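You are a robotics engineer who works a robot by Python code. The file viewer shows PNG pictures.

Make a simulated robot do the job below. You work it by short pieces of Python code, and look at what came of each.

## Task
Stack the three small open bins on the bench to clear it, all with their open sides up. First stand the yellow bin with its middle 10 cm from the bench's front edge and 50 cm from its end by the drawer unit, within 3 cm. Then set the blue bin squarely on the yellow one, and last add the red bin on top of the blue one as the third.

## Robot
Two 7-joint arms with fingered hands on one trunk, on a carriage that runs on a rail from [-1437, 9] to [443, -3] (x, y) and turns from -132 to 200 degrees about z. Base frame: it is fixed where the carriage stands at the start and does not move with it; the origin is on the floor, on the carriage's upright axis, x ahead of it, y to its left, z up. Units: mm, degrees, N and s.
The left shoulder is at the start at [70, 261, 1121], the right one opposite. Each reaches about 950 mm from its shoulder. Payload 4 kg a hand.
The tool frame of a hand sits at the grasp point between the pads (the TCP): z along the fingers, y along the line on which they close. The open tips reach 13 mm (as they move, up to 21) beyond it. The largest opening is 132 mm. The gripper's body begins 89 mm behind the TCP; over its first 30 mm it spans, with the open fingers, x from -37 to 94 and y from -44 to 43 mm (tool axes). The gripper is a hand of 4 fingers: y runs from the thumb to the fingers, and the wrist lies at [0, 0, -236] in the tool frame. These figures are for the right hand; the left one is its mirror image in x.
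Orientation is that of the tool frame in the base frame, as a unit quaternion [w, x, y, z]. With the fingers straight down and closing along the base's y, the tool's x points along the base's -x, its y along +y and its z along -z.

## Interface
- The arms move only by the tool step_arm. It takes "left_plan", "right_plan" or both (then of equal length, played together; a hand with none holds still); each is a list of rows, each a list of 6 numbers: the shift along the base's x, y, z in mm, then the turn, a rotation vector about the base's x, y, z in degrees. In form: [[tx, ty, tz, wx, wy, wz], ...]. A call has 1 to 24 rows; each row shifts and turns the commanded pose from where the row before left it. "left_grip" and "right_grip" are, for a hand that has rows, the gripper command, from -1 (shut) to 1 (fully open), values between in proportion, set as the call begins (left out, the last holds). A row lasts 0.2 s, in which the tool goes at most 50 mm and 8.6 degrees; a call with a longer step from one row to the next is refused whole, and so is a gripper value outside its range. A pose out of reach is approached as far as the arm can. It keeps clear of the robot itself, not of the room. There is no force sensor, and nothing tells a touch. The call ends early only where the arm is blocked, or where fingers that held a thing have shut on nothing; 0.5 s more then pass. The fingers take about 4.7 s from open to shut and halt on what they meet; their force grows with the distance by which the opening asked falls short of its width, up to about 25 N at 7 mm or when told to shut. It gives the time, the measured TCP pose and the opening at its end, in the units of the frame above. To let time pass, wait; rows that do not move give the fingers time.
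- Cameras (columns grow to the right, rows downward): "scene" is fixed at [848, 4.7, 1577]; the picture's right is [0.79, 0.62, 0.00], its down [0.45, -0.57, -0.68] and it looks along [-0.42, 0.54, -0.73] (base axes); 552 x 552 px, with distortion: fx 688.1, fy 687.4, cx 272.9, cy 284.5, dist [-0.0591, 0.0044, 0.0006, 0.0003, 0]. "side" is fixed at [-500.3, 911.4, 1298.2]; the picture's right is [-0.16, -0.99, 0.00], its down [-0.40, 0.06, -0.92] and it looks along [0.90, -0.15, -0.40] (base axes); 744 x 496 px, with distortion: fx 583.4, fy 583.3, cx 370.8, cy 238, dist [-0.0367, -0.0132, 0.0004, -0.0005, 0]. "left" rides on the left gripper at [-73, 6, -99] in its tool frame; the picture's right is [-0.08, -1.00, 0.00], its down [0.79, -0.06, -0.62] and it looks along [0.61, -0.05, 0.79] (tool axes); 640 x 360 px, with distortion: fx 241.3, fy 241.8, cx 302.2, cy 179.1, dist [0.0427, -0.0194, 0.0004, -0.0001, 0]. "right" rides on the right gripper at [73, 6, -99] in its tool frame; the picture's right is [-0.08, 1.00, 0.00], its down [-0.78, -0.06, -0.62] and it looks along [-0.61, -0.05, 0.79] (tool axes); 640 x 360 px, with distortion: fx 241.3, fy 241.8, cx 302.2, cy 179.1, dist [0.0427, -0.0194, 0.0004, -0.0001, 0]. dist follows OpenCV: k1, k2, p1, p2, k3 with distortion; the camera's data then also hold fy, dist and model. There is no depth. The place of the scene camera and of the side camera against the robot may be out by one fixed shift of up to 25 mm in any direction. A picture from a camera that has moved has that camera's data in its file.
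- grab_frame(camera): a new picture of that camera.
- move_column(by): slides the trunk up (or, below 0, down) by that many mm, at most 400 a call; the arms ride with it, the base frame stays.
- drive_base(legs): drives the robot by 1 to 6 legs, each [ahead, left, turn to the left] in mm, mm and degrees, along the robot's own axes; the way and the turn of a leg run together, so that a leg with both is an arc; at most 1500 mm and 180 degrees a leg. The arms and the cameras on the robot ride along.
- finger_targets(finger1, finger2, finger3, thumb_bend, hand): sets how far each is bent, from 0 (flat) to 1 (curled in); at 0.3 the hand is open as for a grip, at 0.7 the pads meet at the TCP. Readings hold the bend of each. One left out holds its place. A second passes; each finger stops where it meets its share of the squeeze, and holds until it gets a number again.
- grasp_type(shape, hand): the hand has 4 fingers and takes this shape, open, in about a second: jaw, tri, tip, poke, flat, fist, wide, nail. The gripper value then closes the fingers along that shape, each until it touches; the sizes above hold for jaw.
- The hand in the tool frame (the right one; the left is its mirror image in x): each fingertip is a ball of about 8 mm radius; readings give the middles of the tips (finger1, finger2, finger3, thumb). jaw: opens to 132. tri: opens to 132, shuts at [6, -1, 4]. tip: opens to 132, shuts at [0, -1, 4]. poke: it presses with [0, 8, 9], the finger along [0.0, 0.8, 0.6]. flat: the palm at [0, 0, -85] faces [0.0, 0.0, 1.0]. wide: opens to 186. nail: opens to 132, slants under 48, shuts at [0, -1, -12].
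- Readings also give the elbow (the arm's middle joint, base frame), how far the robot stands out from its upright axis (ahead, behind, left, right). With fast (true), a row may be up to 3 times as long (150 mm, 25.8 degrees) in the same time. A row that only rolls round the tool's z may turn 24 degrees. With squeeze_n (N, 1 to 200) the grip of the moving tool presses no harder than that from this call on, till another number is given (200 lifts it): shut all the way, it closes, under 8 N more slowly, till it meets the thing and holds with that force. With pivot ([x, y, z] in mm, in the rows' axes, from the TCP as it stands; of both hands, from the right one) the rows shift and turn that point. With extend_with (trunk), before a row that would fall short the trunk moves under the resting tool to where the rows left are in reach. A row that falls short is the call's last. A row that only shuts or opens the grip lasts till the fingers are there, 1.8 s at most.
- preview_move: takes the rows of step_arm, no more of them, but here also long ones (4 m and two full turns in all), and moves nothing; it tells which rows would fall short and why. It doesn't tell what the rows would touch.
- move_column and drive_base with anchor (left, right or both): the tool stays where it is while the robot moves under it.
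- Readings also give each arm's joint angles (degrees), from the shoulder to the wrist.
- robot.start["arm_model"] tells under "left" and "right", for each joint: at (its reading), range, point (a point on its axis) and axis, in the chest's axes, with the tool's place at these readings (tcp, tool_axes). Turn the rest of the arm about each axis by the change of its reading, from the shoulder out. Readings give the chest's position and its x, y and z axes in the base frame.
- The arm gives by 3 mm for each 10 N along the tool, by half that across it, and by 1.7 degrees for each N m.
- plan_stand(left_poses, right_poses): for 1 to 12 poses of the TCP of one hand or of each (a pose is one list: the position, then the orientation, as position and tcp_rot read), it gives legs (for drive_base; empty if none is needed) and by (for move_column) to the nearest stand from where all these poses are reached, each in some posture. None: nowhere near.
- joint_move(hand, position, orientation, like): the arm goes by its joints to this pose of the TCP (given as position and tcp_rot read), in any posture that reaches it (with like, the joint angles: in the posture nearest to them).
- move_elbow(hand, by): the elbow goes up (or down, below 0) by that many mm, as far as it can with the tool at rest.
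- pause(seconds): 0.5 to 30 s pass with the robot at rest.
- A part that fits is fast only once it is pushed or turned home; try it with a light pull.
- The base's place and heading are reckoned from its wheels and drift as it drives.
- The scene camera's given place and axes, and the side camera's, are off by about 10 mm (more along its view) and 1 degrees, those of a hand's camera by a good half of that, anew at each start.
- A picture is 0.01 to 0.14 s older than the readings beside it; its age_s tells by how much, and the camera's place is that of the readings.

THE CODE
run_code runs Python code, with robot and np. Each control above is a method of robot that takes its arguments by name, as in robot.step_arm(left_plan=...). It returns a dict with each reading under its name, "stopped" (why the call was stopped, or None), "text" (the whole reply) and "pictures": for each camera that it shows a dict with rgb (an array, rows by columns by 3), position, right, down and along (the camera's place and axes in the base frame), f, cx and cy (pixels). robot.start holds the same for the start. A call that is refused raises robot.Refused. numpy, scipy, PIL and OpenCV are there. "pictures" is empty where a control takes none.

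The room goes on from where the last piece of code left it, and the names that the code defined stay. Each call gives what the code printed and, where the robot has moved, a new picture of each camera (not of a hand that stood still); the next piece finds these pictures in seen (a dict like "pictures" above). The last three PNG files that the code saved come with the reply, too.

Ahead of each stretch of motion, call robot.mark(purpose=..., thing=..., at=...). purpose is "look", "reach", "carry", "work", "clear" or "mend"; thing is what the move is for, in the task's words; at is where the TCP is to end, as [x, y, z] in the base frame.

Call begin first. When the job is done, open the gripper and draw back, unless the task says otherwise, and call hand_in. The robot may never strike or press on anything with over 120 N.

Request:
begin()

```text
The code runs in /workdir/runs/start0.
time: 0.0
left_position: [377.8, 430.6, 1003.1]
left_tcp_rot: [0.0, 0.0, 1.0, 0.0]
left_opening: 132.1
left_shape: jaw
left_bend: [0.3, 0.3, 0.3, 0.3]
left_fingertips: [[-22.6, 74.4, 5.0], [0.0, 73.8, 4.9], [22.7, 74.0, 4.8], [0.2, -75.6, 3.6]]
left_joint angles: [0.5, 108.0, 6.6, 116.9, -70.8, 88.0, -62.5]
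left_elbow: [100.9, 617.4, 1238.8]
right_position: [550.8, 91.7, 1036.2]
right_tcp_rot: [-0.001, 0.0, 1.0, 0.0]
right_opening: 131.8
right_shape: jaw
right_bend: [0.3, 0.3, 0.3, 0.3]
right_fingertips: [[22.2, 74.2, 5.6], [0.2, 74.2, 5.0], [-22.6, 74.3, 5.3], [-0.7, -75.3, 4.1]]
right_joint angles: [97.0, -4.0, -73.6, 58.1, -92.5, 107.2, 152.7]
right_elbow: [435.4, -204.4, 1175.7]
trunk travel left (down, up): [-599.0, 341.0]
robot x, y, heading: [-0.0, 2.4, -0.0]
stands out: [659.0, 1647.0, 694.0, 322.0]
chest position: [0.5, -1.1, 1121.5]
chest axes: [[1.0, 0.0, 0.0], [0.0, 1.0, 0.0], [0.0, 0.0, 1.0]]
at 0 s; pictures: scene, right, left, side
```

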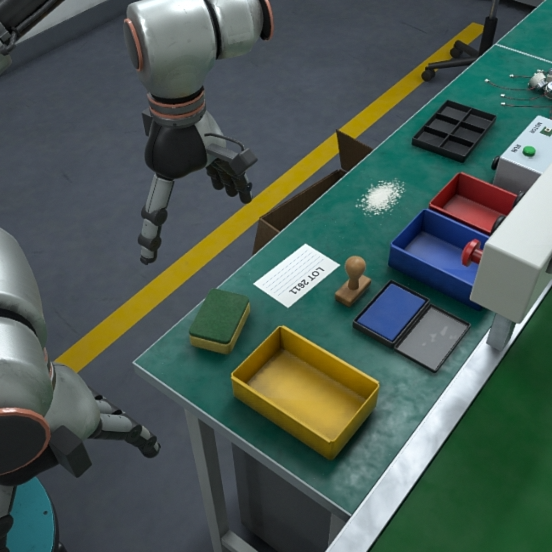

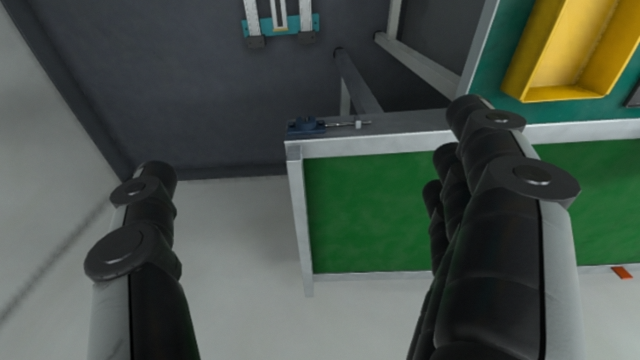

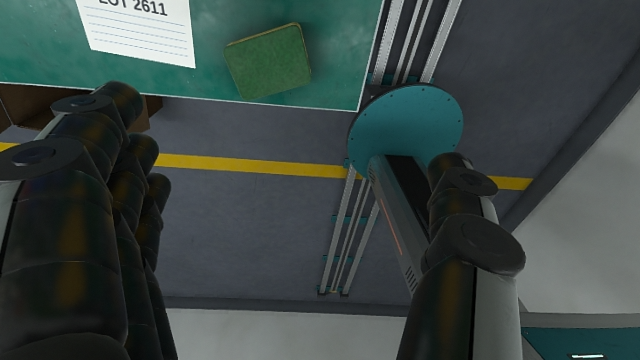

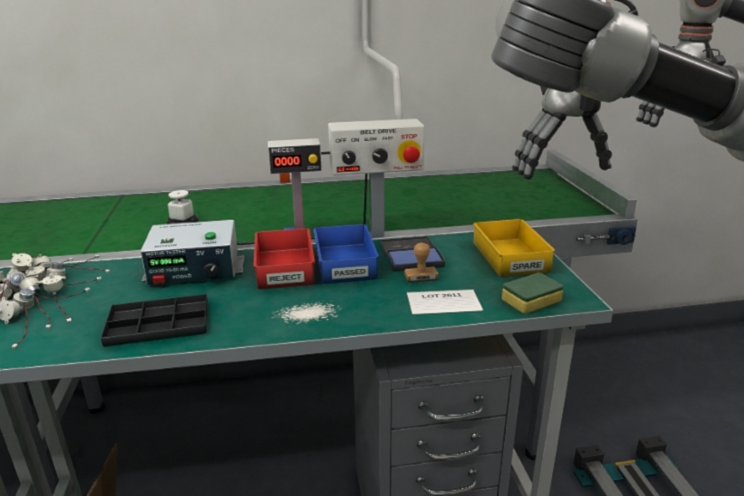

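```python
import numpy as np, cv2, json
from PIL import Image
S=robot.start
print(S.keys())
for k,p in S['pictures'].items():
    print(k,{a:(b if a!='rgb' else b.shape) for a,b in p.items()})
print(S['arm_model'])
P0=S['pictures']
def save(img,name,box=None,s=2):
    im=Image.fromarray(img)
    if box: im=im.crop(box)
    im=im.resize((int(im.width*s),int(im.height*s)),Image.LANCZOS)
    im.save(name)
save(P0['scene']['rgb'],'scene.png',s=2.5)
save(P0['side']['rgb'],'side.png',s=2)
```

```text
dict_keys(['stopped', 'text', 'time', 'left_position', 'left_tcp_rot', 'left_opening', 'left_shape', 'left_bend', 'left_fingertips', 'left_joint angles', 'left_elbow', 'right_position', 'right_tcp_rot', 'right_opening', 'right_shape', 'right_bend', 'right_fingertips', 'right_joint angles', 'right_elbow', 'trunk travel left (down, up)', 'robot x, y, heading', 'stands out', 'chest position', 'chest axes', 'pictures', 'arm_model'])
scene {'position': array([ 848. ,    4.7, 1577. ]), 'right': array([0.7867, 0.6173, 0.    ]), 'down': array([ 0.4508, -0.5744, -0.6833]), 'along': array([-0.4218,  0.5375, -0.7302]), 'f': 688.1, 'cx': 272.9, 'cy': 284.5, 'fy': 687.4, 'dist': array([-0.0591,  0.0044,  0.0006,  0.0003,  0.    ]), 'model': 'radial', 'age_s': 0.035, 'rgb': (552, 552, 3)}
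right {'position': array([ 478.6,   97.3, 1133.1]), 'right': array([ 0.0781,  0.997 , -0.001 ]), 'down': array([ 0.7852, -0.0609,  0.6162]), 'along': array([ 0.6143, -0.0489, -0.7876]), 'f': 241.3, 'cx': 302.2, 'cy': 179.1, 'fy': 241.8, 'dist': array([ 0.0427, -0.0194,  0.0004, -0.0001,  0.    ]), 'model': 'radial', 'age_s': 0.04, 'rgb': (360, 640, 3)}
left {'position': array([ 450.6,  437.1, 1102.7]), 'right': array([ 0.0751, -0.9972, -0.0022]), 'down': array([-0.7852, -0.0605,  0.6164]), 'along': array([-0.6148, -0.0446, -0.7874]), 'f': 241.3, 'cx': 302.2, 'cy': 179.1, 'fy': 241.8, 'dist': array([ 0.0427, -0.0194,  0.0004, -0.0001,  0.    ]), 'model': 'radial', 'age_s': 0.05, 'rgb': (360, 640, 3)}
side {'position': array([-500.3,  911.4, 1298.2]), 'right': array([-0.1593, -0.9872,  0.    ]), 'down': array([-0.3954,  0.0638, -0.9163]), 'along': array([ 0.9046, -0.1459, -0.4005]), 'f': 583.4, 'cx': 370.8, 'cy': 238.0, 'fy': 583.3, 'dist': array([-0.0367, -0.0132,  0.0004, -0.0005,  0.    ]), 'model': 'radial', 'age_s': 0.031, 'rgb': (496, 744, 3)}
{'left': {'at': [0.5, 107.97, 6.61, 116.88, -70.81, 88.04, -62.48], 'range': [[-66.0, 170.0], [-23.0, 147.0], [-147.0, 147.0], [2.0, 144.0], [-164.0, 164.0], [-115.0, 115.0], [-172.0, 172.0]], 'point': [[70.0, 187.9, 0.0], [70.0, 261.0, 0.0], [69.7, 367.3, 34.5], [100.1, 614.3, 118.7], [207.8, 591.6, 125.3], [377.0, 430.4, 117.7], [377.0, 430.4, 62.7]], 'axis': [[0.0, -1.0, 0.0], [1.0, 0.0, 0.0088], [0.0027, -0.9512, -0.3085], [0.1234, 0.3065, -0.9439], [-0.8863, 0.4618, 0.034], [0.462, 0.8869, 0.0001], [-0.0002, 0.0, 1.0]], 'slides': [False, False, False, False, False, False, False], 'tcp': [377.1, 430.4, -118.7], 'tool_axes': [[-1.0, -0.0001, -0.0002], [-0.0001, 1.0, 0.0], [0.0002, 0.0, -1.0]]}, 'right': {'at': [96.95, -3.97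, -73.56, 58.1, -92.5, 107.18, 152.71], 'range': [[-66.0, 170.0], [-23.0, 147.0], [-147.0, 147.0], [2.0, 144.0], [-164.0, 164.0], [-115.0, 115.0], [-172.0, 172.0]], 'point': [[70.0, -187.9, 0.0], [70.0, -261.0, 0.0], [180.7, -253.3, 13.5], [435.8, -205.3, 53.5], [510.2, -129.5, 83.5], [551.1, 90.9, 149.9], [551.1, 90.9, 94.9]], 'axis': [[0.0, -1.0, 0.0], [0.121, 0.0, -0.9926], [0.9903, 0.0693, 0.1208], [-0.0966, -0.2823, 0.9544], [0.4382, 0.8489, 0.2955], [-0.8886, 0.4587, -0.0001], [0.0001, 0.0, -1.0]], 'slides': [False, False, False, False, False, False, False], 'tcp': [551.1, 90.9, -86.5], 'tool_axes': [[-1.0, 0.0001, -0.0001], [0.0001, 1.0, 0.0], [0.0001, 0.0, -1.0]]}}
at 0 s; pictures: scene.png, side.png
```

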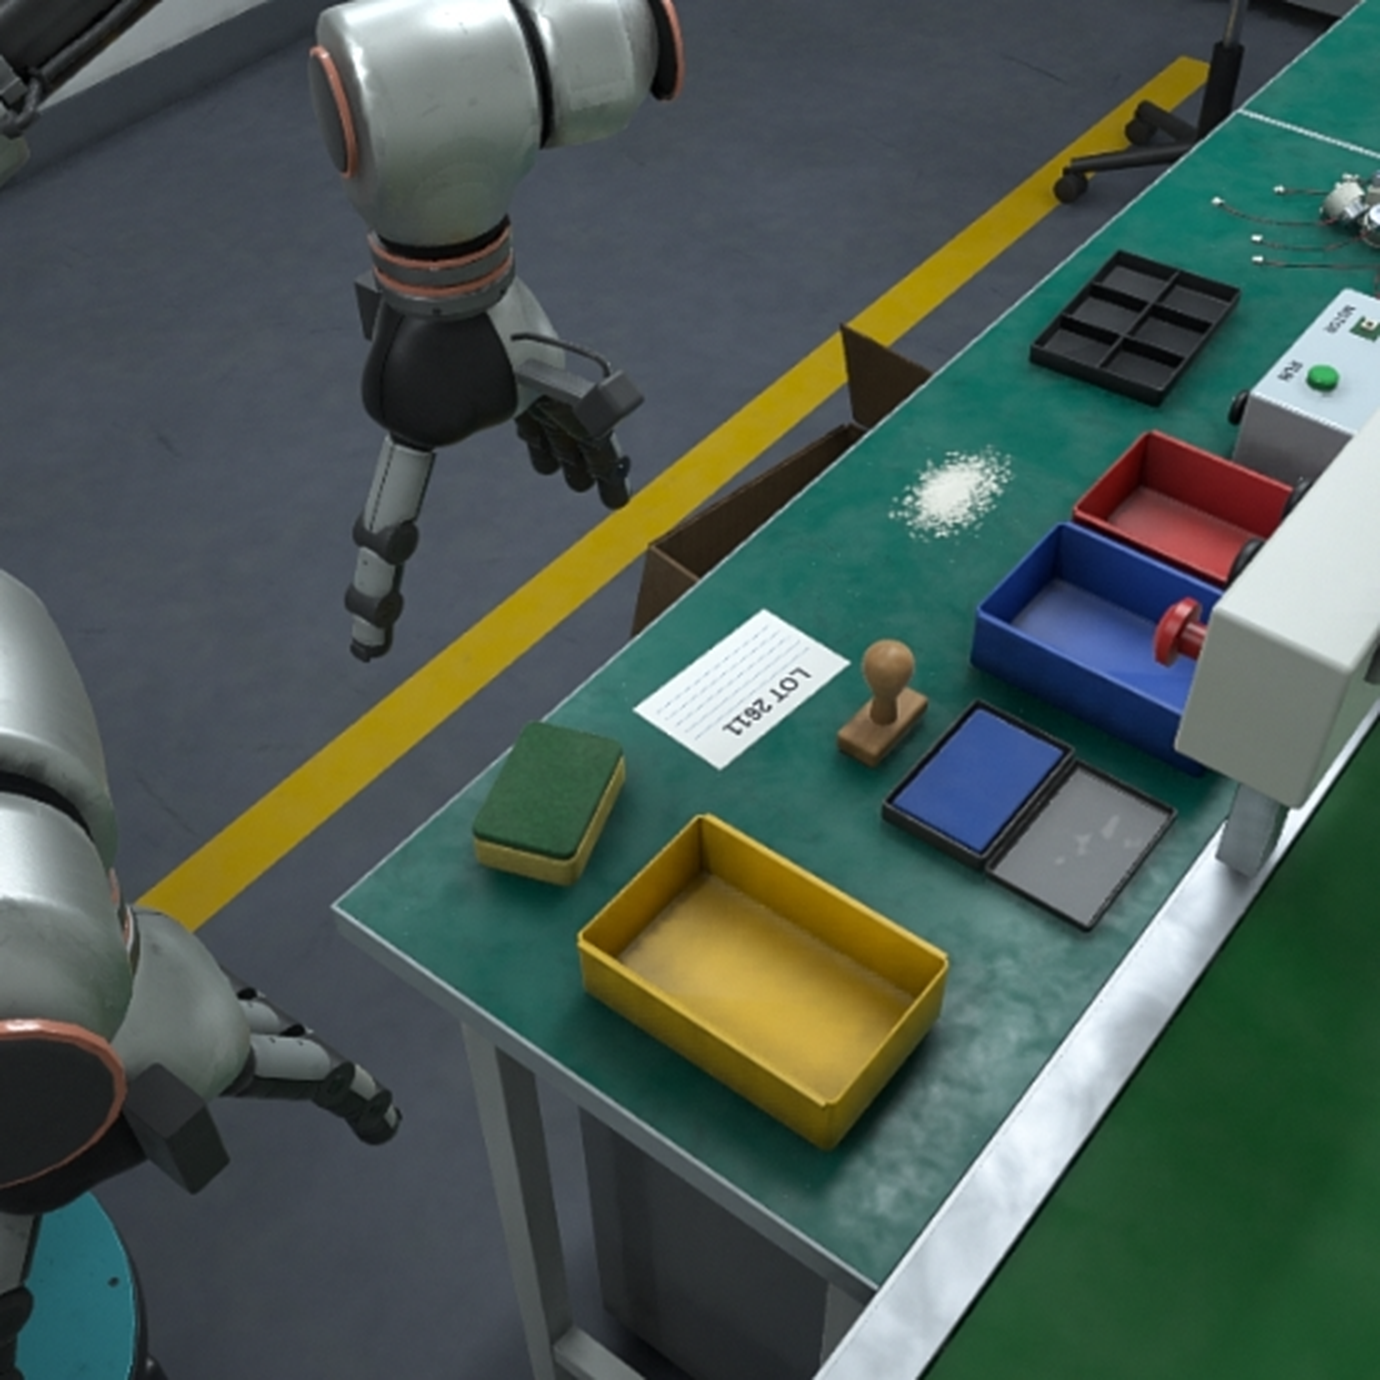

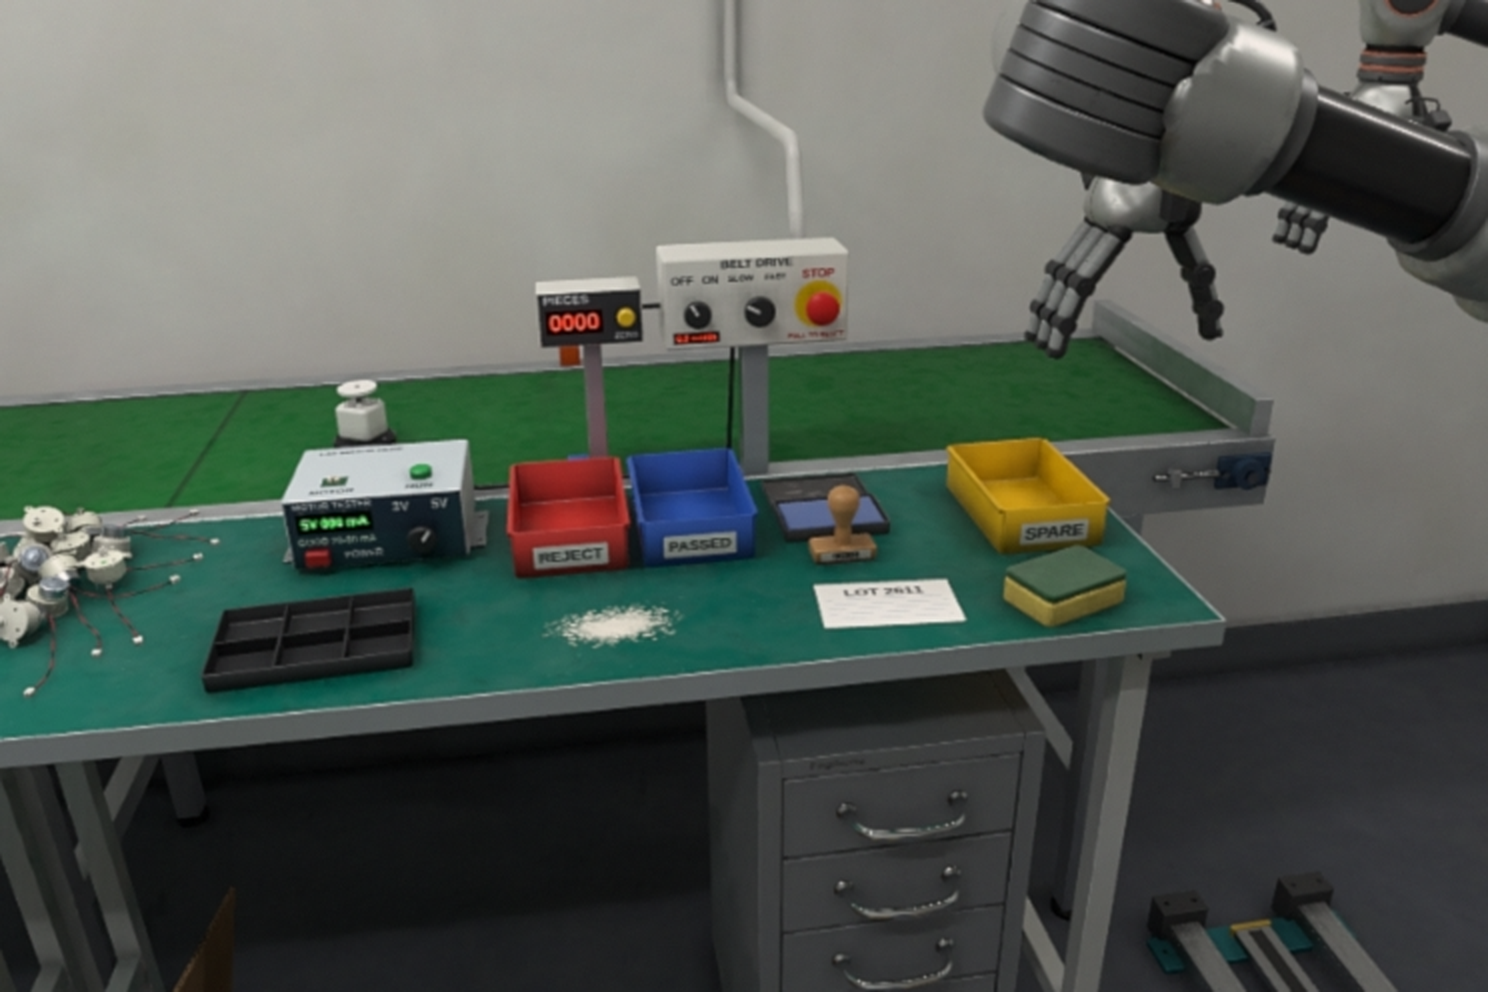

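```python
from PIL import ImageDraw
def crop(img,name,box,s=6,grid=10):
    im=Image.fromarray(img).crop(box)
    im=im.resize((int(im.width*s),int(im.height*s)),Image.BICUBIC)
    d=ImageDraw.Draw(im)
    x0,y0,x1,y1=box
    for x in range((x0//grid+1)*grid,x1,grid):
        X=(x-x0+0.5)*s; d.line([(X,0),(X,8)],fill=(255,255,0)); d.text((X-8,10),str(x),fill=(255,255,255))
    for y in range((y0//grid+1)*grid,y1,grid):
        Y=(y-y0+0.5)*s; d.line([(0,Y),(8,Y)],fill=(255,255,0)); d.text((10,Y-5),str(y),fill=(255,255,255))
    for x in range((x0//grid+1)*grid,x1,grid):
        for y in range((y0//grid+1)*grid,y1,grid):
            X=(x-x0+0.5)*s;Y=(y-y0+0.5)*s; d.point([(X,Y),(X+1,Y),(X,Y+1),(X+1,Y+1)],fill=(255,0,255))
    im.save(name); return im
def K(p): return np.array([[p['f'],0,p['cx']],[0,p.get('fy',p['f']),p['cy']],[0,0,1]])
def Rm(p):
    R=np.array([p['right'],p['down'],p['along']],float)
    u,_,vt=np.linalg.svd(R); return u@vt
def ray(p,uv):
    n=cv2.undistortPoints(np.array([[uv]],float),K(p),np.array(p['dist']))[0,0]
    d=Rm(p).T@np.array([n[0],n[1],1]); return np.array(p['position'],float),d/np.linalg.norm(d)
def proj(p,X):
    X=np.atleast_2d(np.array(X,float)); c=(X-p['position'])@Rm(p).T
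    return cv2.projectPoints(c,np.zeros(3),np.zeros(3),K(p),np.array(p['dist']))[0][:,0]
def onz(p,uv,z):
    o,d=ray(p,uv); return o+d*(z-o[2])/d[2]
def tri(obs):
    A=np.zeros((3,3));b=np.zeros(3)
    rs=[ray(p,uv) for p,uv in obs]
    for o,d in rs:
        M=np.eye(3)-np.outer(d,d);A+=M;b+=M@o
    X=np.linalg.solve(A,b)
    return X,[float(np.linalg.norm(np.cross(X-o,d))) for o,d in rs]
np.set_printoptions(precision=1,suppress=True)
crop(P0['scene']['rgb'],'a.png',(120,230,400,480),s=5)
crop(P0['side']['rgb'],'b.png',(390,200,630,340),s=6)
crop(P0['left']['rgb'],'c.png',(60,0,400,130),s=4)
```

```text
at 0 s; pictures: a.png, b.png, c.png
```

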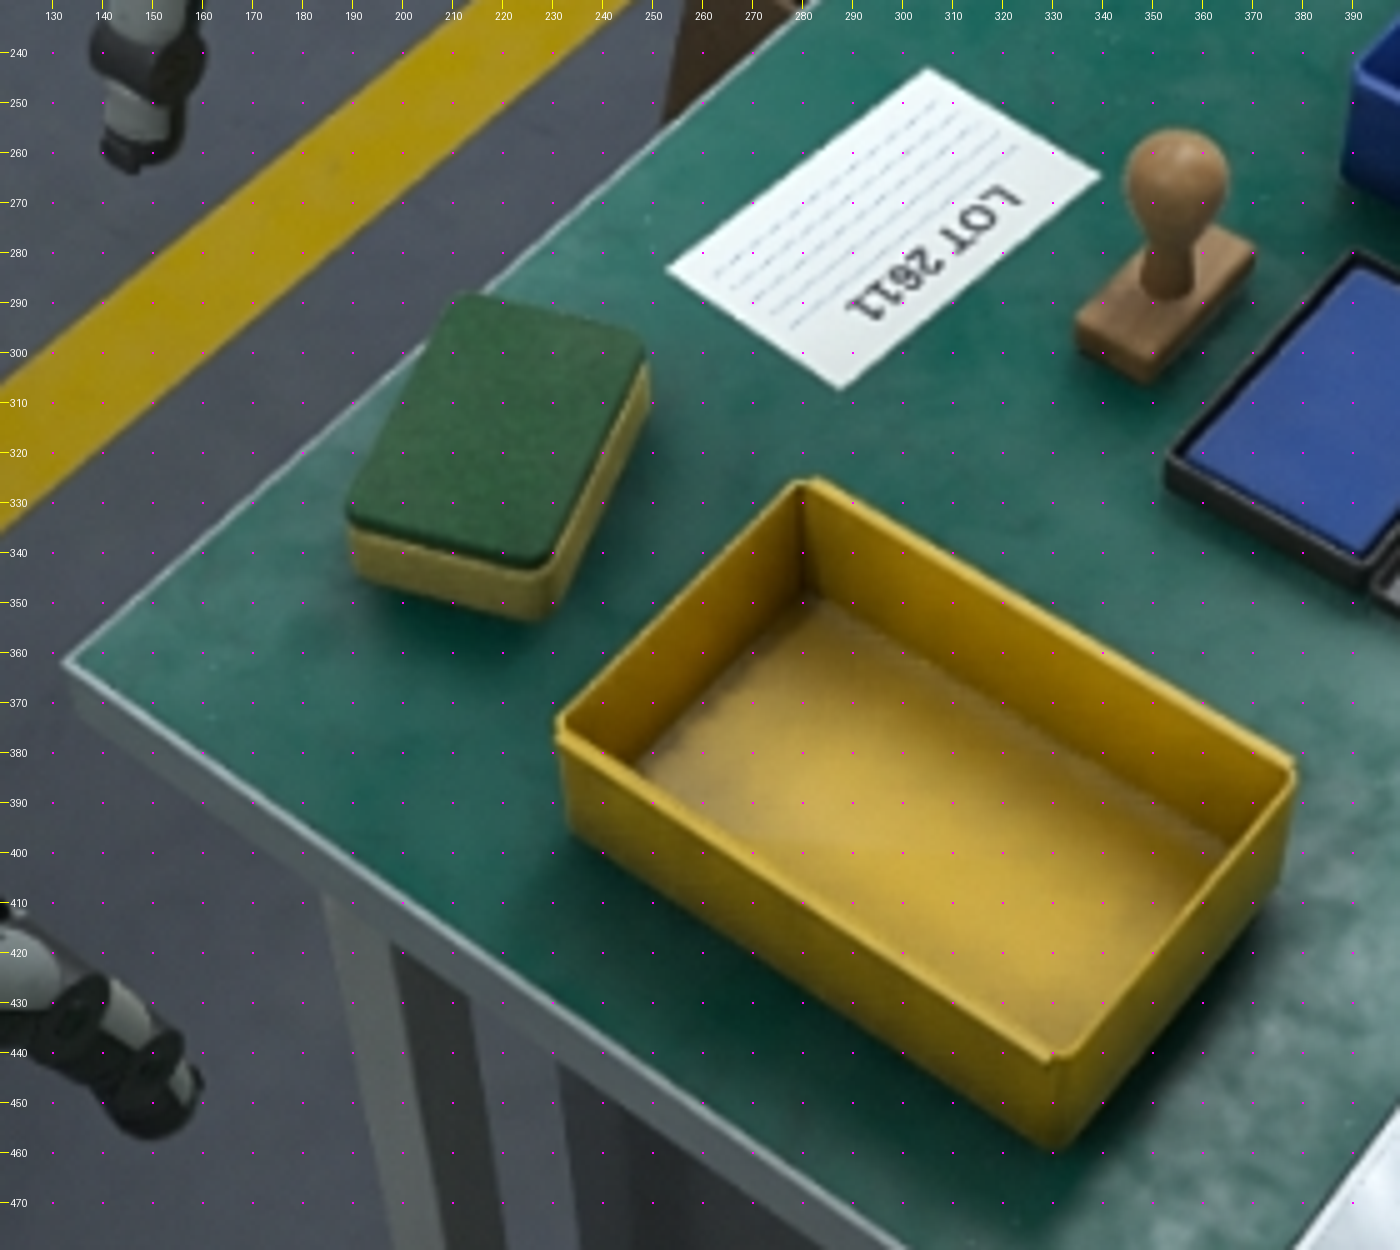

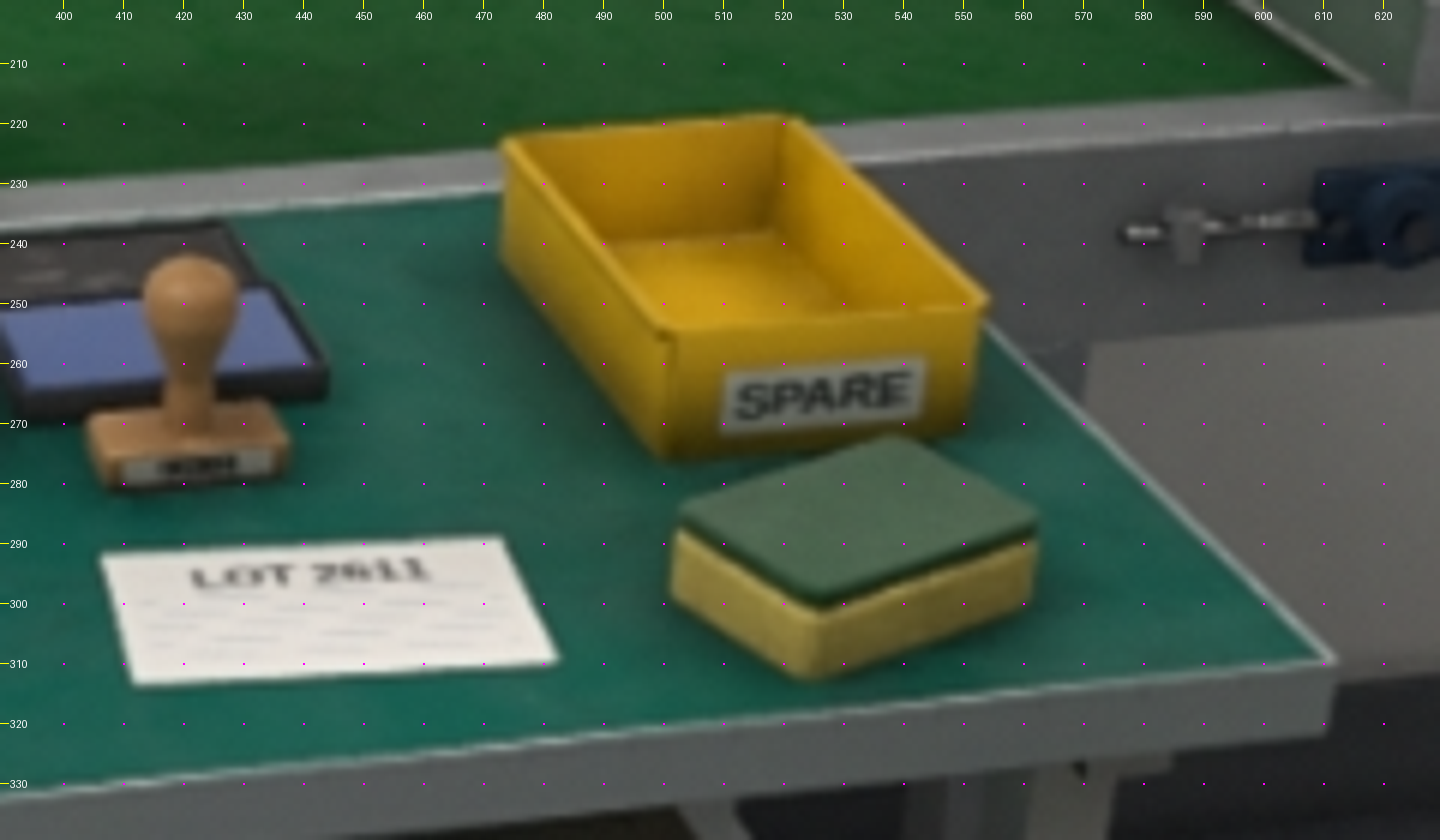

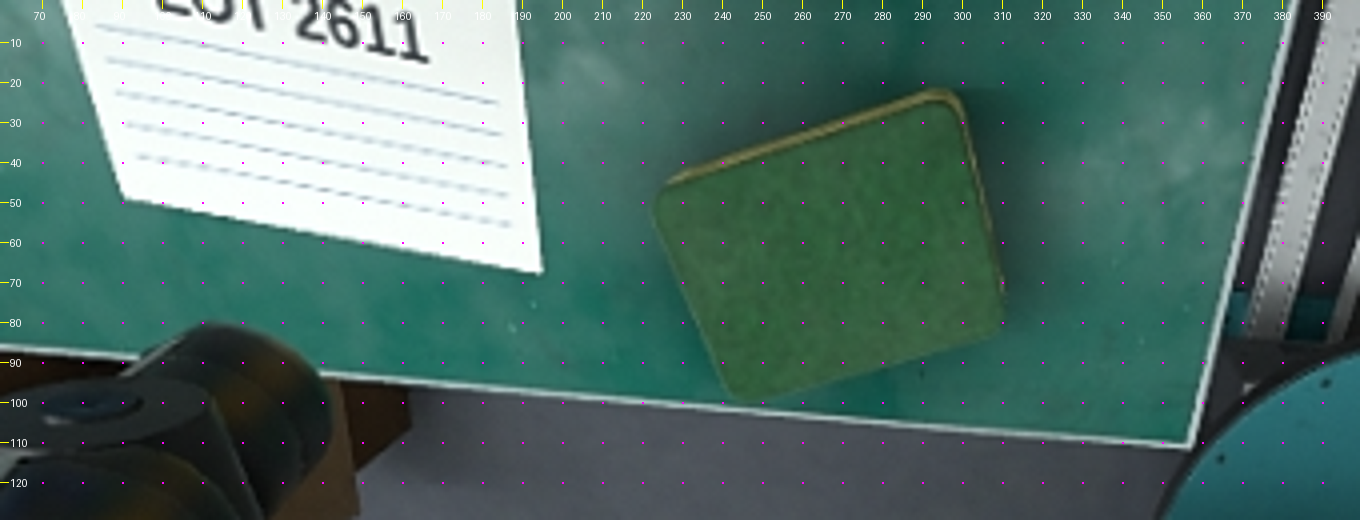

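```python
sc,sd,lf,rt=P0['scene'],P0['side'],P0['left'],P0['right']
pts={
'corner':[(sc,(132,362)),(sd,(612,309.3)),(lf,(357.3,111.5))],
'card_fr':[(sc,(252.5,283.2)),(sd,(482.7,309.2)),(lf,(195,67.7))],
'card_fl':[(sc,(305,243)),(sd,(411.7,313.5)),(lf,(90.3,48.7))],
'card_bl':[(sc,(339.8,264.5)),(sd,(406,291.7))],
'card_br':[(sc,(287.3,307.5)),(sd,(473,288.8))],
'y_fl':[(sc,(281,324.5)),(sd,(500,255.5))],
'y_fr':[(sc,(230,376)),(sd,(555,249.5))],
'y_br':[(sc,(331,442.5)),(sd,(522,218.3))],
'y_bl':[(sc,(379.5,383)),(sd,(472.5,222.5))],
}
for k,o in pts.items():
    print(k,*tri(o), tri(o[:2])[0], (tri([o[0],o[2]])[0],tri([o[1],o[2]])[0]) if len(o)>2 else '')
crop(P0['scene']['rgb'],'a.png',(340,90,552,360),s=5)
crop(P0['side']['rgb'],'b.png',(220,200,420,340),s=7)
crop(P0['right']['rgb'],'c.png',(440,0,640,160),s=6)
```

```text
corner [316.  347.8 769. ] [2.690539431803838, 3.70328348402287, 2.5565507900776665] [314.  348.1 769.7] (array([319.1, 349.2, 772.9]), array([316.6, 345.7, 766.8]))
card_fr [356.8 573.1 769.2] [6.731775743320782, 2.997886275756872, 5.0135306232460595] [353.3 576.4 770.6] (array([369. , 559.5, 796.8]), array([358.6, 570.2, 764.9]))
card_fl [367.1 700.3 766.3] [8.807765805597969, 2.9531944021498027, 6.67833456546919] [363.5 703.7 769.2] (array([376.3, 684.2, 788.1]), array([369.4, 697. , 761.4]))
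card_bl [440.  696.8 770.4] [4.677390482969393, 4.677390482969223] [440.  696.8 770.4] 
card_br [428.8 569.4 770.6] [4.007926709666791, 4.007926709666592] [428.8 569.4 770.6] 
y_fl [465.9 505.6 817.7] [3.3455443110235312, 3.345544311023549] [465.9 505.6 817.7] 
y_fr [468.1 391.  820.5] [3.0786547031467695, 3.0786547031465825] [468.1 391.  820.5] 
y_br [633.1 391.  821.9] [2.8051969499905454, 2.8051969499905973] [633.1 391.  821.9] 
y_bl [632.3 505.5 819.7] [2.675703273296452, 2.6757032732966928] [632.3 505.5 819.7]
at 0 s; pictures: a.png, b.png, c.png
```

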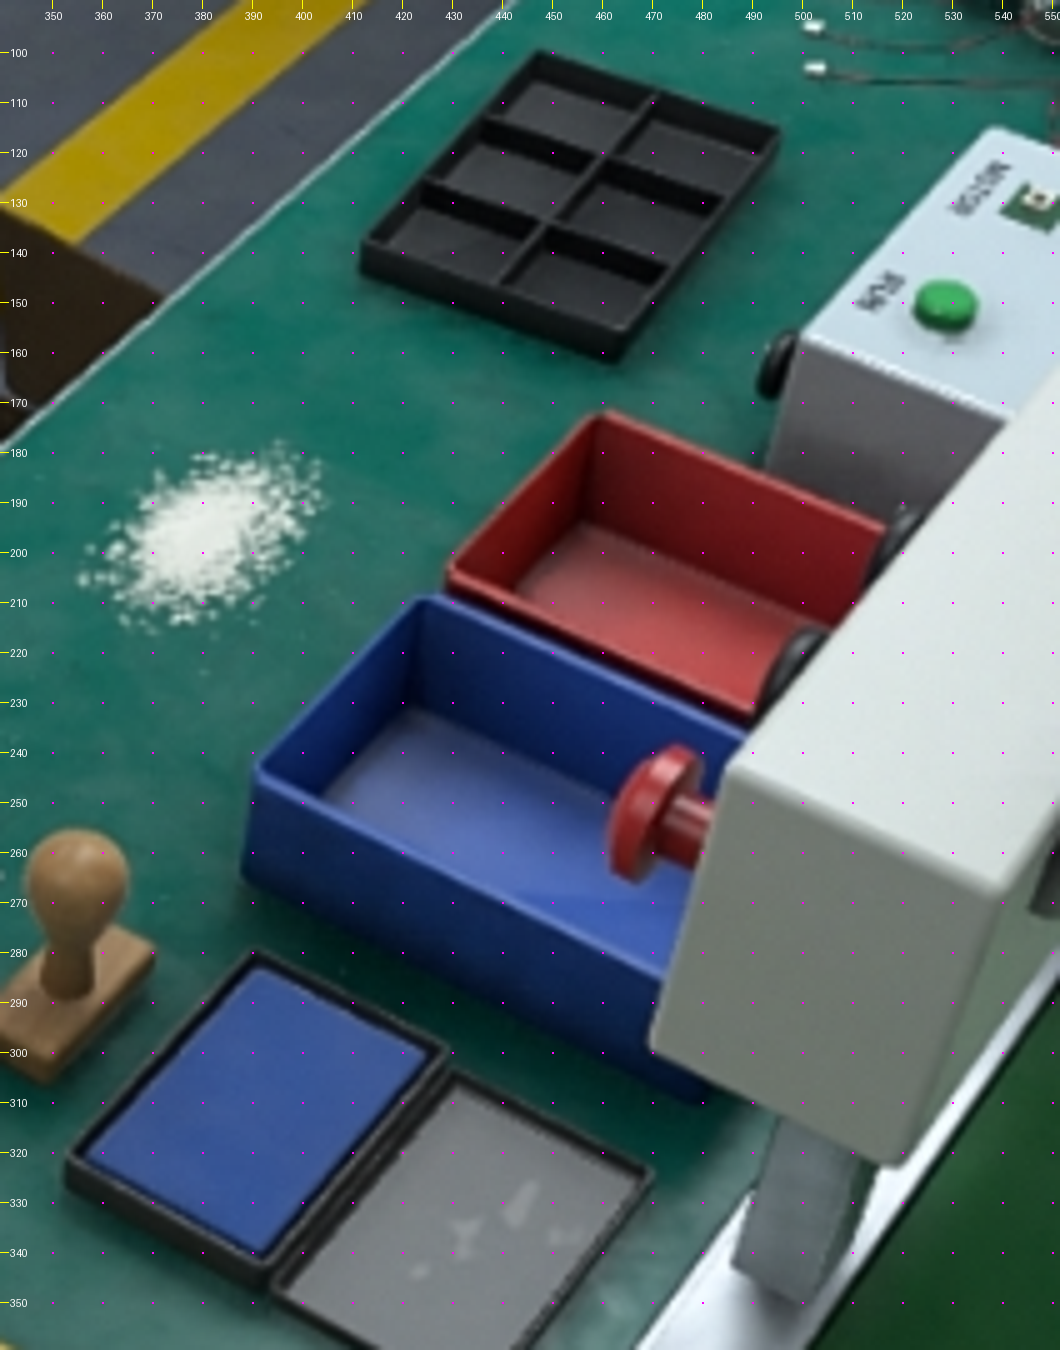

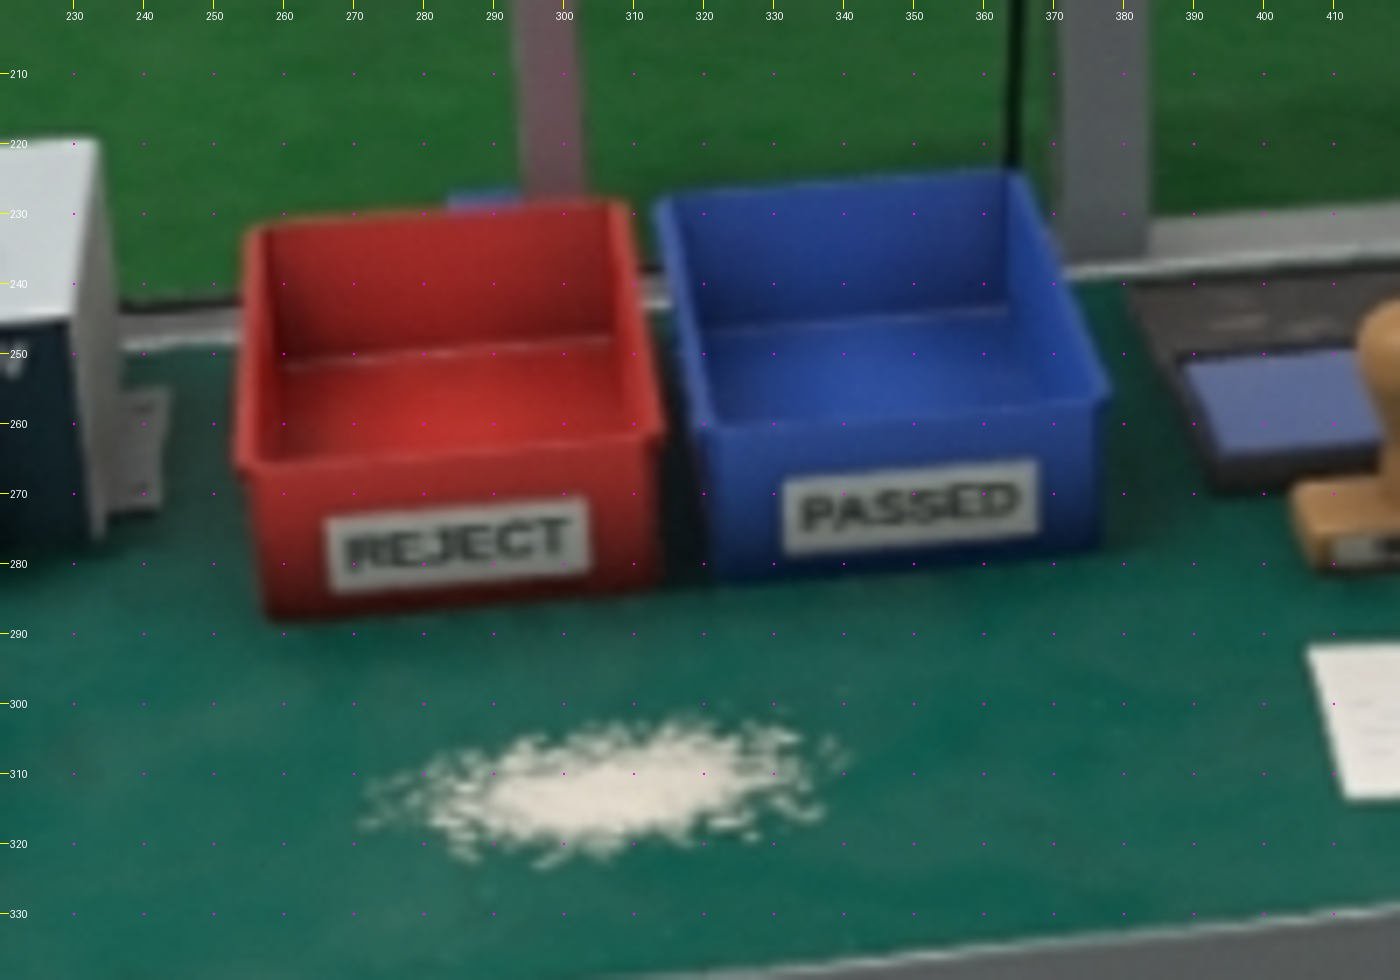

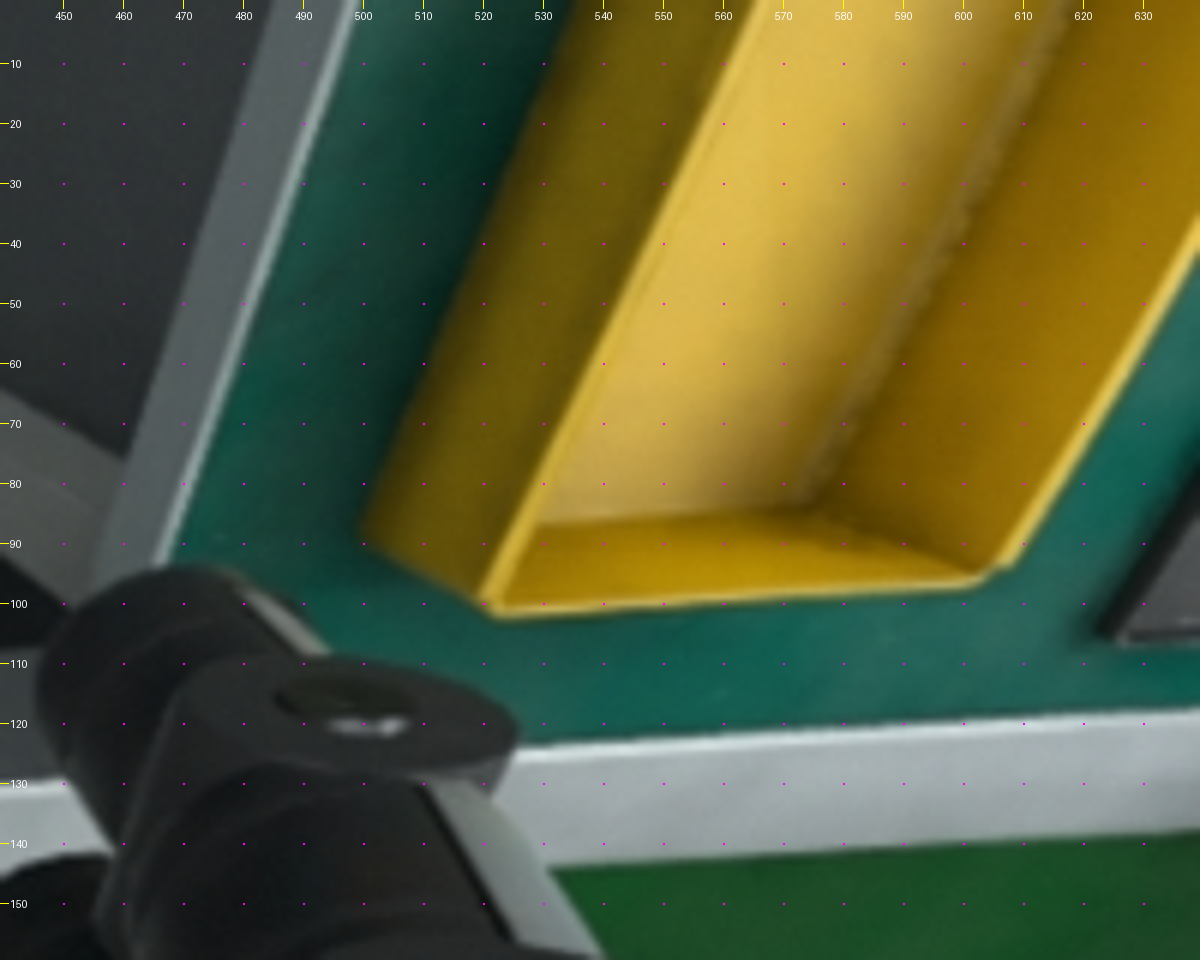

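```python
pts.update({
'b_fr':[(sc,(389.5,244)),(sd,(378,255.5))],
'b_fl':[(sc,(424.5,207.5)),(sd,(318.5,260.5))],
'r_fr':[(sc,(428,204.5)),(sd,(314.5,261))],
'r_fl':[(sc,(459.5,171)),(sd,(252.7,266))],
'stamp':[(sc,(355,266)),(sd,(421,249.5))],
'grains':[(sc,(381,197)),(sd,(306,312))],
'run':[(sc,(528.5,150)),(sd,(210,234.5))],
'estop':[(sc,(468,252)),(sd,(411,154.5))],
'box_top_fr':[(sc,(485,242.5)),(sd,(424,124))],
'box_bot_fr':[(sc,(469,299)),(sd,(423,169.5))],
'tester_fr':[(sc,(500,156.5)),(sd,(229.5,244.5))],
})
for k,o in pts.items(): print(k,*tri(o))
for nm,uv in dict(b_bl=(313,227.5),b_br=(366,223.5),r_bl=(254.5,232),r_br=(309,228)).items(): print(nm,onz(sd,uv,820))
print('grains',[onz(sd,uv,769) for uv in [(341,308),(336,315),(271,317),(320,301),(297,323)]],[onz(sc,uv,769) for uv in [(355,205),(365,215),(404,185)]])
print('edge',[onz(sd,uv,769) for uv in [(390,332),(0,370)]],[onz(sc,uv,769) for uv in [(282,230),(441,90)]],[onz(lf,uv,769) for uv in [(60,86),(383,0)]],[onz(sc,uv,769) for uv in [(300,479)]],[onz(rt,uv,769) for uv in [(497,0),(465,92)]])
print('rt yellow',onz(rt,(519,102),820),onz(rt,(607,96),820),onz(rt,(499,89),769))
```

```text
corner [316.  347.8 769. ] [2.690539431803838, 3.70328348402287, 2.5565507900776665]
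card_fr [356.8 573.1 769.2] [6.731775743320782, 2.997886275756872, 5.0135306232460595]
card_fl [367.1 700.3 766.3] [8.807765805597969, 2.9531944021498027, 6.67833456546919]
card_bl [440.  696.8 770.4] [4.677390482969393, 4.677390482969223]
card_br [428.8 569.4 770.6] [4.007926709666791, 4.007926709666592]
y_fl [465.9 505.6 817.7] [3.3455443110235312, 3.345544311023549]
y_fr [468.1 391.  820.5] [3.0786547031467695, 3.0786547031465825]
y_br [633.1 391.  821.9] [2.8051969499905454, 2.8051969499905973]
y_bl [632.3 505.5 819.7] [2.675703273296452, 2.6757032732966928]
b_fr [501.9 739.8 820.4] [5.144891770351069, 5.144891770351181]
b_fl [501.4 854.2 819.2] [5.170045799465539, 5.170045799465475]
r_fr [502.2 862.7 819.4] [6.483812476364185, 6.4838124763640215]
r_fl [501.4 978.4 819.2] [7.205020449102684, 7.205020449102675]
stamp [490.9 657.  831. ] [3.837299201929469, 3.8372992019294756]
grains [401.  886.7 768.8] [5.875889731140834, 5.8758897311408695]
run [ 586.5 1060.9  854.7] [8.99984233702263, 8.999842337022589]
estop [657.7 642.  972.6] [3.266169590817952, 3.266169590818251]
box_top_fr [ 684.   609.  1029.5] [2.6275402430670165, 2.6275402430666346]
box_bot_fr [684.7 608.8 930.7] [4.132648519297024, 4.132648519297097]
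tester_fr [ 551.3 1022.5  846.3] [9.331785483918317, 9.331785483918178]
b_bl [654.7 850.1 820. ]
b_br [659.  734.9 820. ]
r_bl [649.8 973.1 820. ]
r_br [653.3 858.7 820. ]
grains [array([396.6, 820.4, 769. ]), array([374.3, 831.7, 769. ]), array([385.4, 943.5, 769. ]), array([427.5, 855.2, 769. ]), array([358.7, 899.9, 769. ])] [array([376.3, 846. , 769. ]), array([405.5, 834.1, 769. ]), array([416.5, 951.1, 769. ])]
edge [array([306.2, 749.1, 769. ]), array([ 292.6, 1351.2,  769. ])] [array([313.5, 711.4, 769. ]), array([ 309.4, 1293.5,  769. ])] [array([321.8, 750.7, 769. ]), array([445.5, 348.5, 769. ])] [array([618.5, 353.2, 769. ])] [array([510.1, 327.9, 769. ]), array([618.9, 326.6, 769. ])]
rt yellow [618.3 367.5 820. ] [618.4 477.2 820. ] [618.7 373.9 769. ]
at 0 s; pictures: none, as the robot has not moved
```

```python
from scipy.spatial.transform import Rotation as Rot
def q2R(q): return Rot.from_quat([q[1],q[2],q[3],q[0]]).as_matrix()
def R2q(R):
    q=Rot.from_matrix(R).as_quat(); return [q[3],q[0],q[1],q[2]]
def tips(S,h): return np.array(S[h+'_position'])+np.array(S[h+'_fingertips'])@q2R(S[h+'_tcp_rot']).T
def overlay(p,name,box,s,X,r=8):
    im=crop(p['rgb'],name,box,s); d=ImageDraw.Draw(im)
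    for x in X:
        u=proj(p,x)[0]; rr=r*p['f']/((x-p['position'])@Rm(p)[2])*s
        U=(u[0]-box[0]+.5)*s;V=(u[1]-box[1]+.5)*s
        d.ellipse([U-rr,V-rr,U+rr,V+rr],outline=(255,0,0)); print(name,u)
    im.save(name); return im
TL,TR=tips(S,'left'),tips(S,'right')
a=overlay(sc,'a.png',(125,160,275,280),8,TL)
b=overlay(sd,'b.png',(500,90,680,190),8,np.vstack([TL,TR[:3]]))
c=overlay(sc,'c.png',(90,390,180,470),8,TR[:3])
```

```text
a.png [239.1 211.5]
a.png [225.4 204.6]
a.png [212.4 197.5]
a.png [142.3 268.7]
b.png [521.5 175.4]
b.png [527.2 179.4]
b.png [532.6 183.5]
b.png [609.  174.7]
b.png [658.3 132.9]
b.png [651.8 130.1]
b.png [645.2 127.7]
c.png [105.6 435.1]
c.png [122.3 448.2]
c.png [140.4 462.6]
at 0 s; pictures: a.png, b.png, c.png
```

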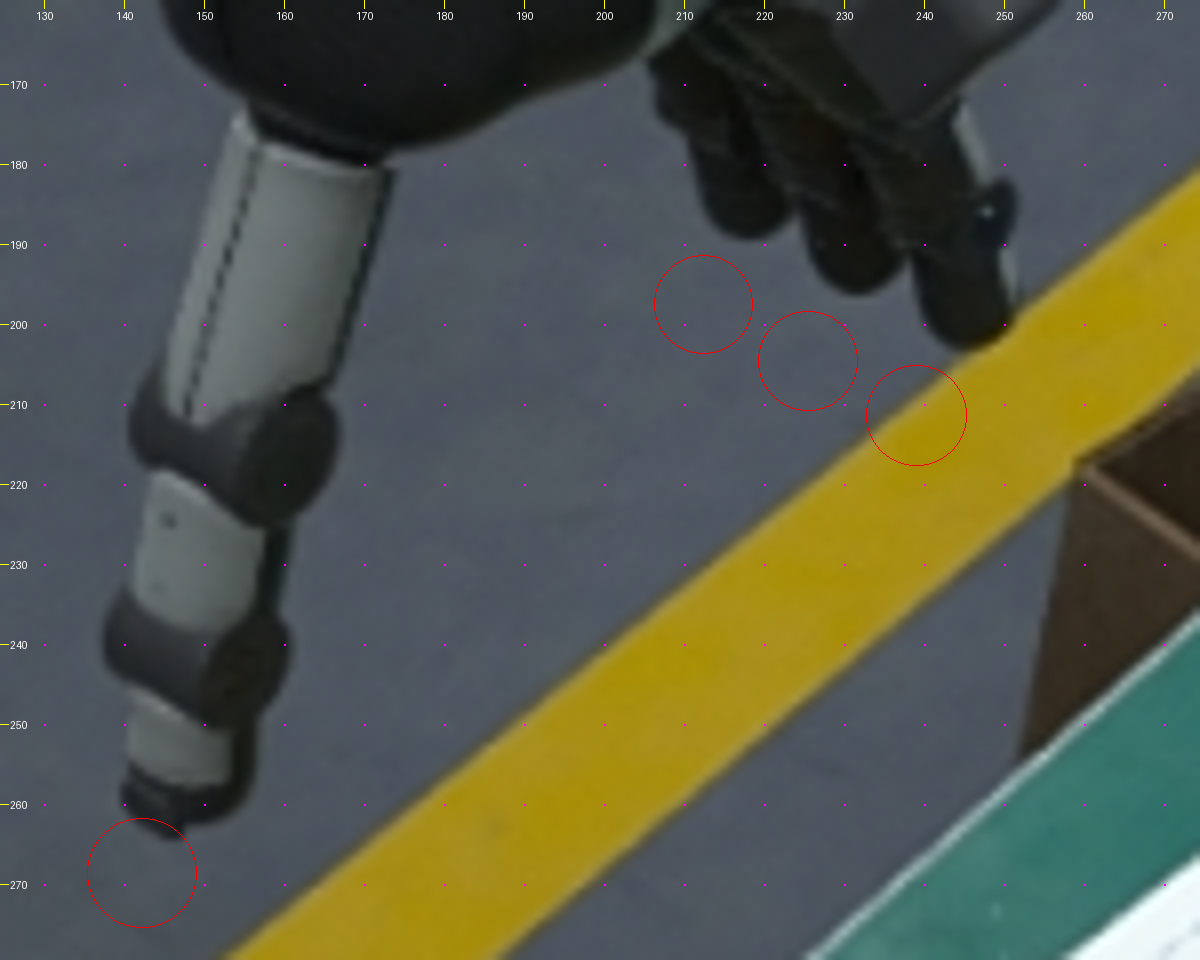

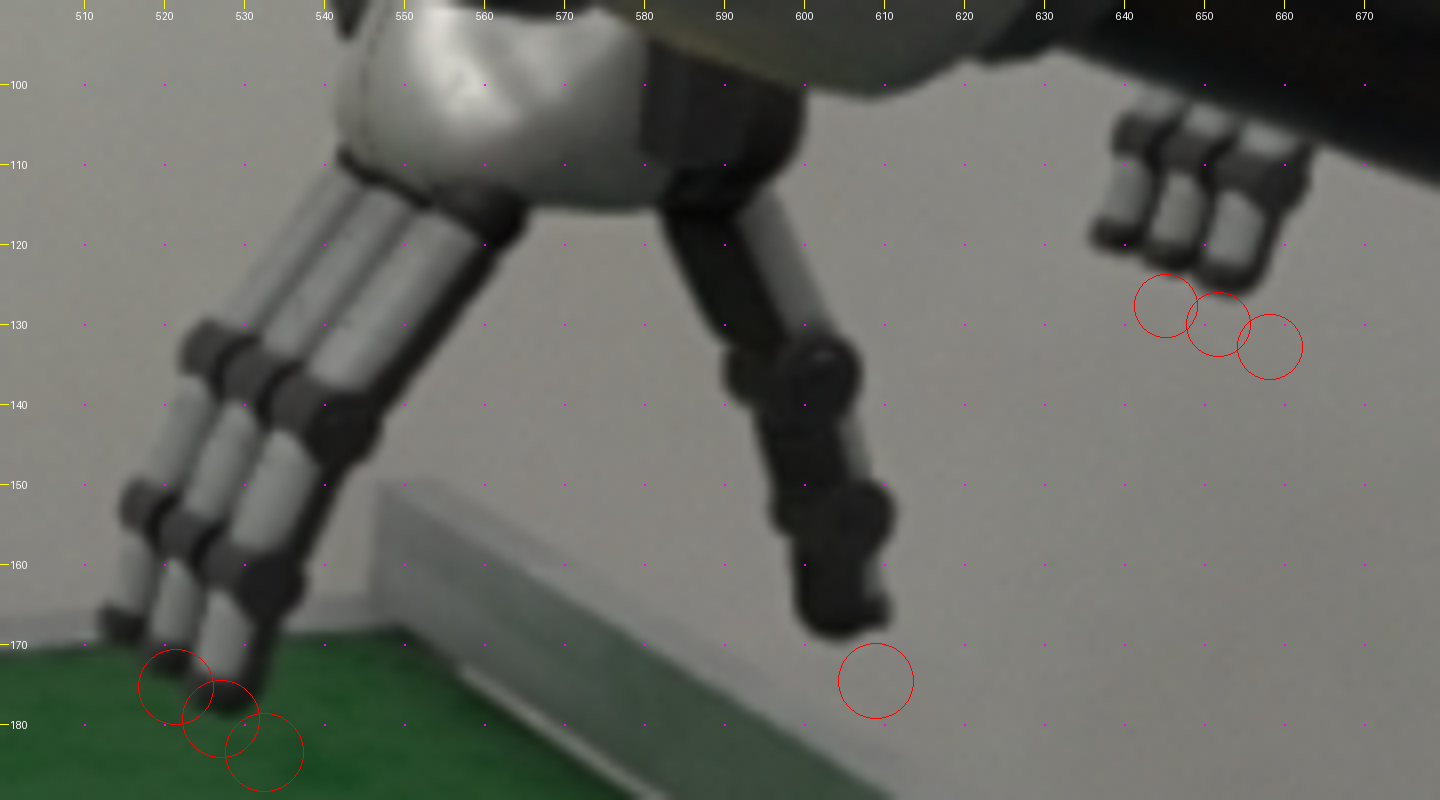

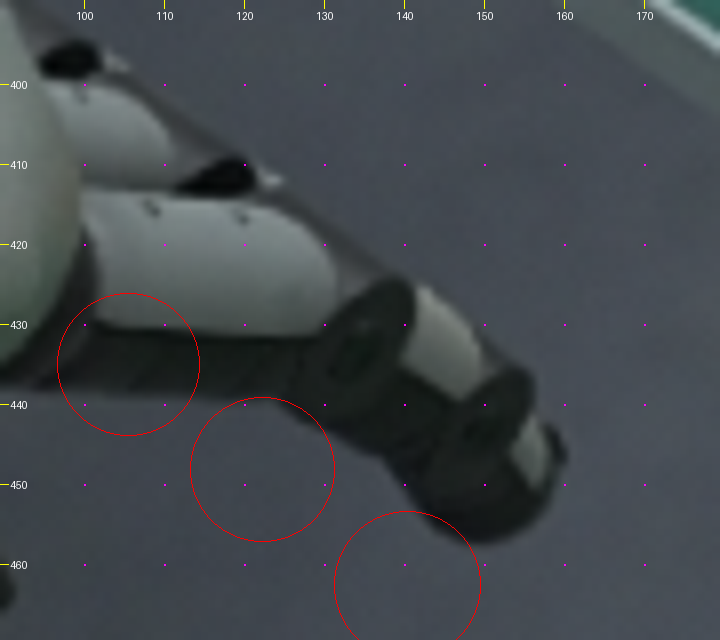

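```python
a=overlay(lf,'a.png',(60,60,200,220),6,TL[:3])
b=overlay(lf,'b.png',(410,130,510,220),6,TL[3:])
c=overlay(rt,'c.png',(400,80,540,240),6,TR[:3])
d=overlay(rt,'d.png',(100,140,200,230),6,TR[3:])
W=Image.new('RGB',(1440,960)); W.paste(a,(0,0)); W.paste(b,(840,0)); W.save('a.png')
W=Image.new('RGB',(1440,960)); W.paste(c,(0,0)); W.paste(d,(840,0)); W.save('b.png')
import os; os.remove('c.png'); os.remove('d.png')
```

```text
a.png [143.7 114.1]
a.png [159.7 156.8]
a.png [170.8 190.7]
b.png [446.4 176.6]
c.png [466.5 115.3]
c.png [451.8 158. ]
c.png [439.2 192.2]
d.png [159.6 179. ]
at 0 s; pictures: a.png, b.png
```

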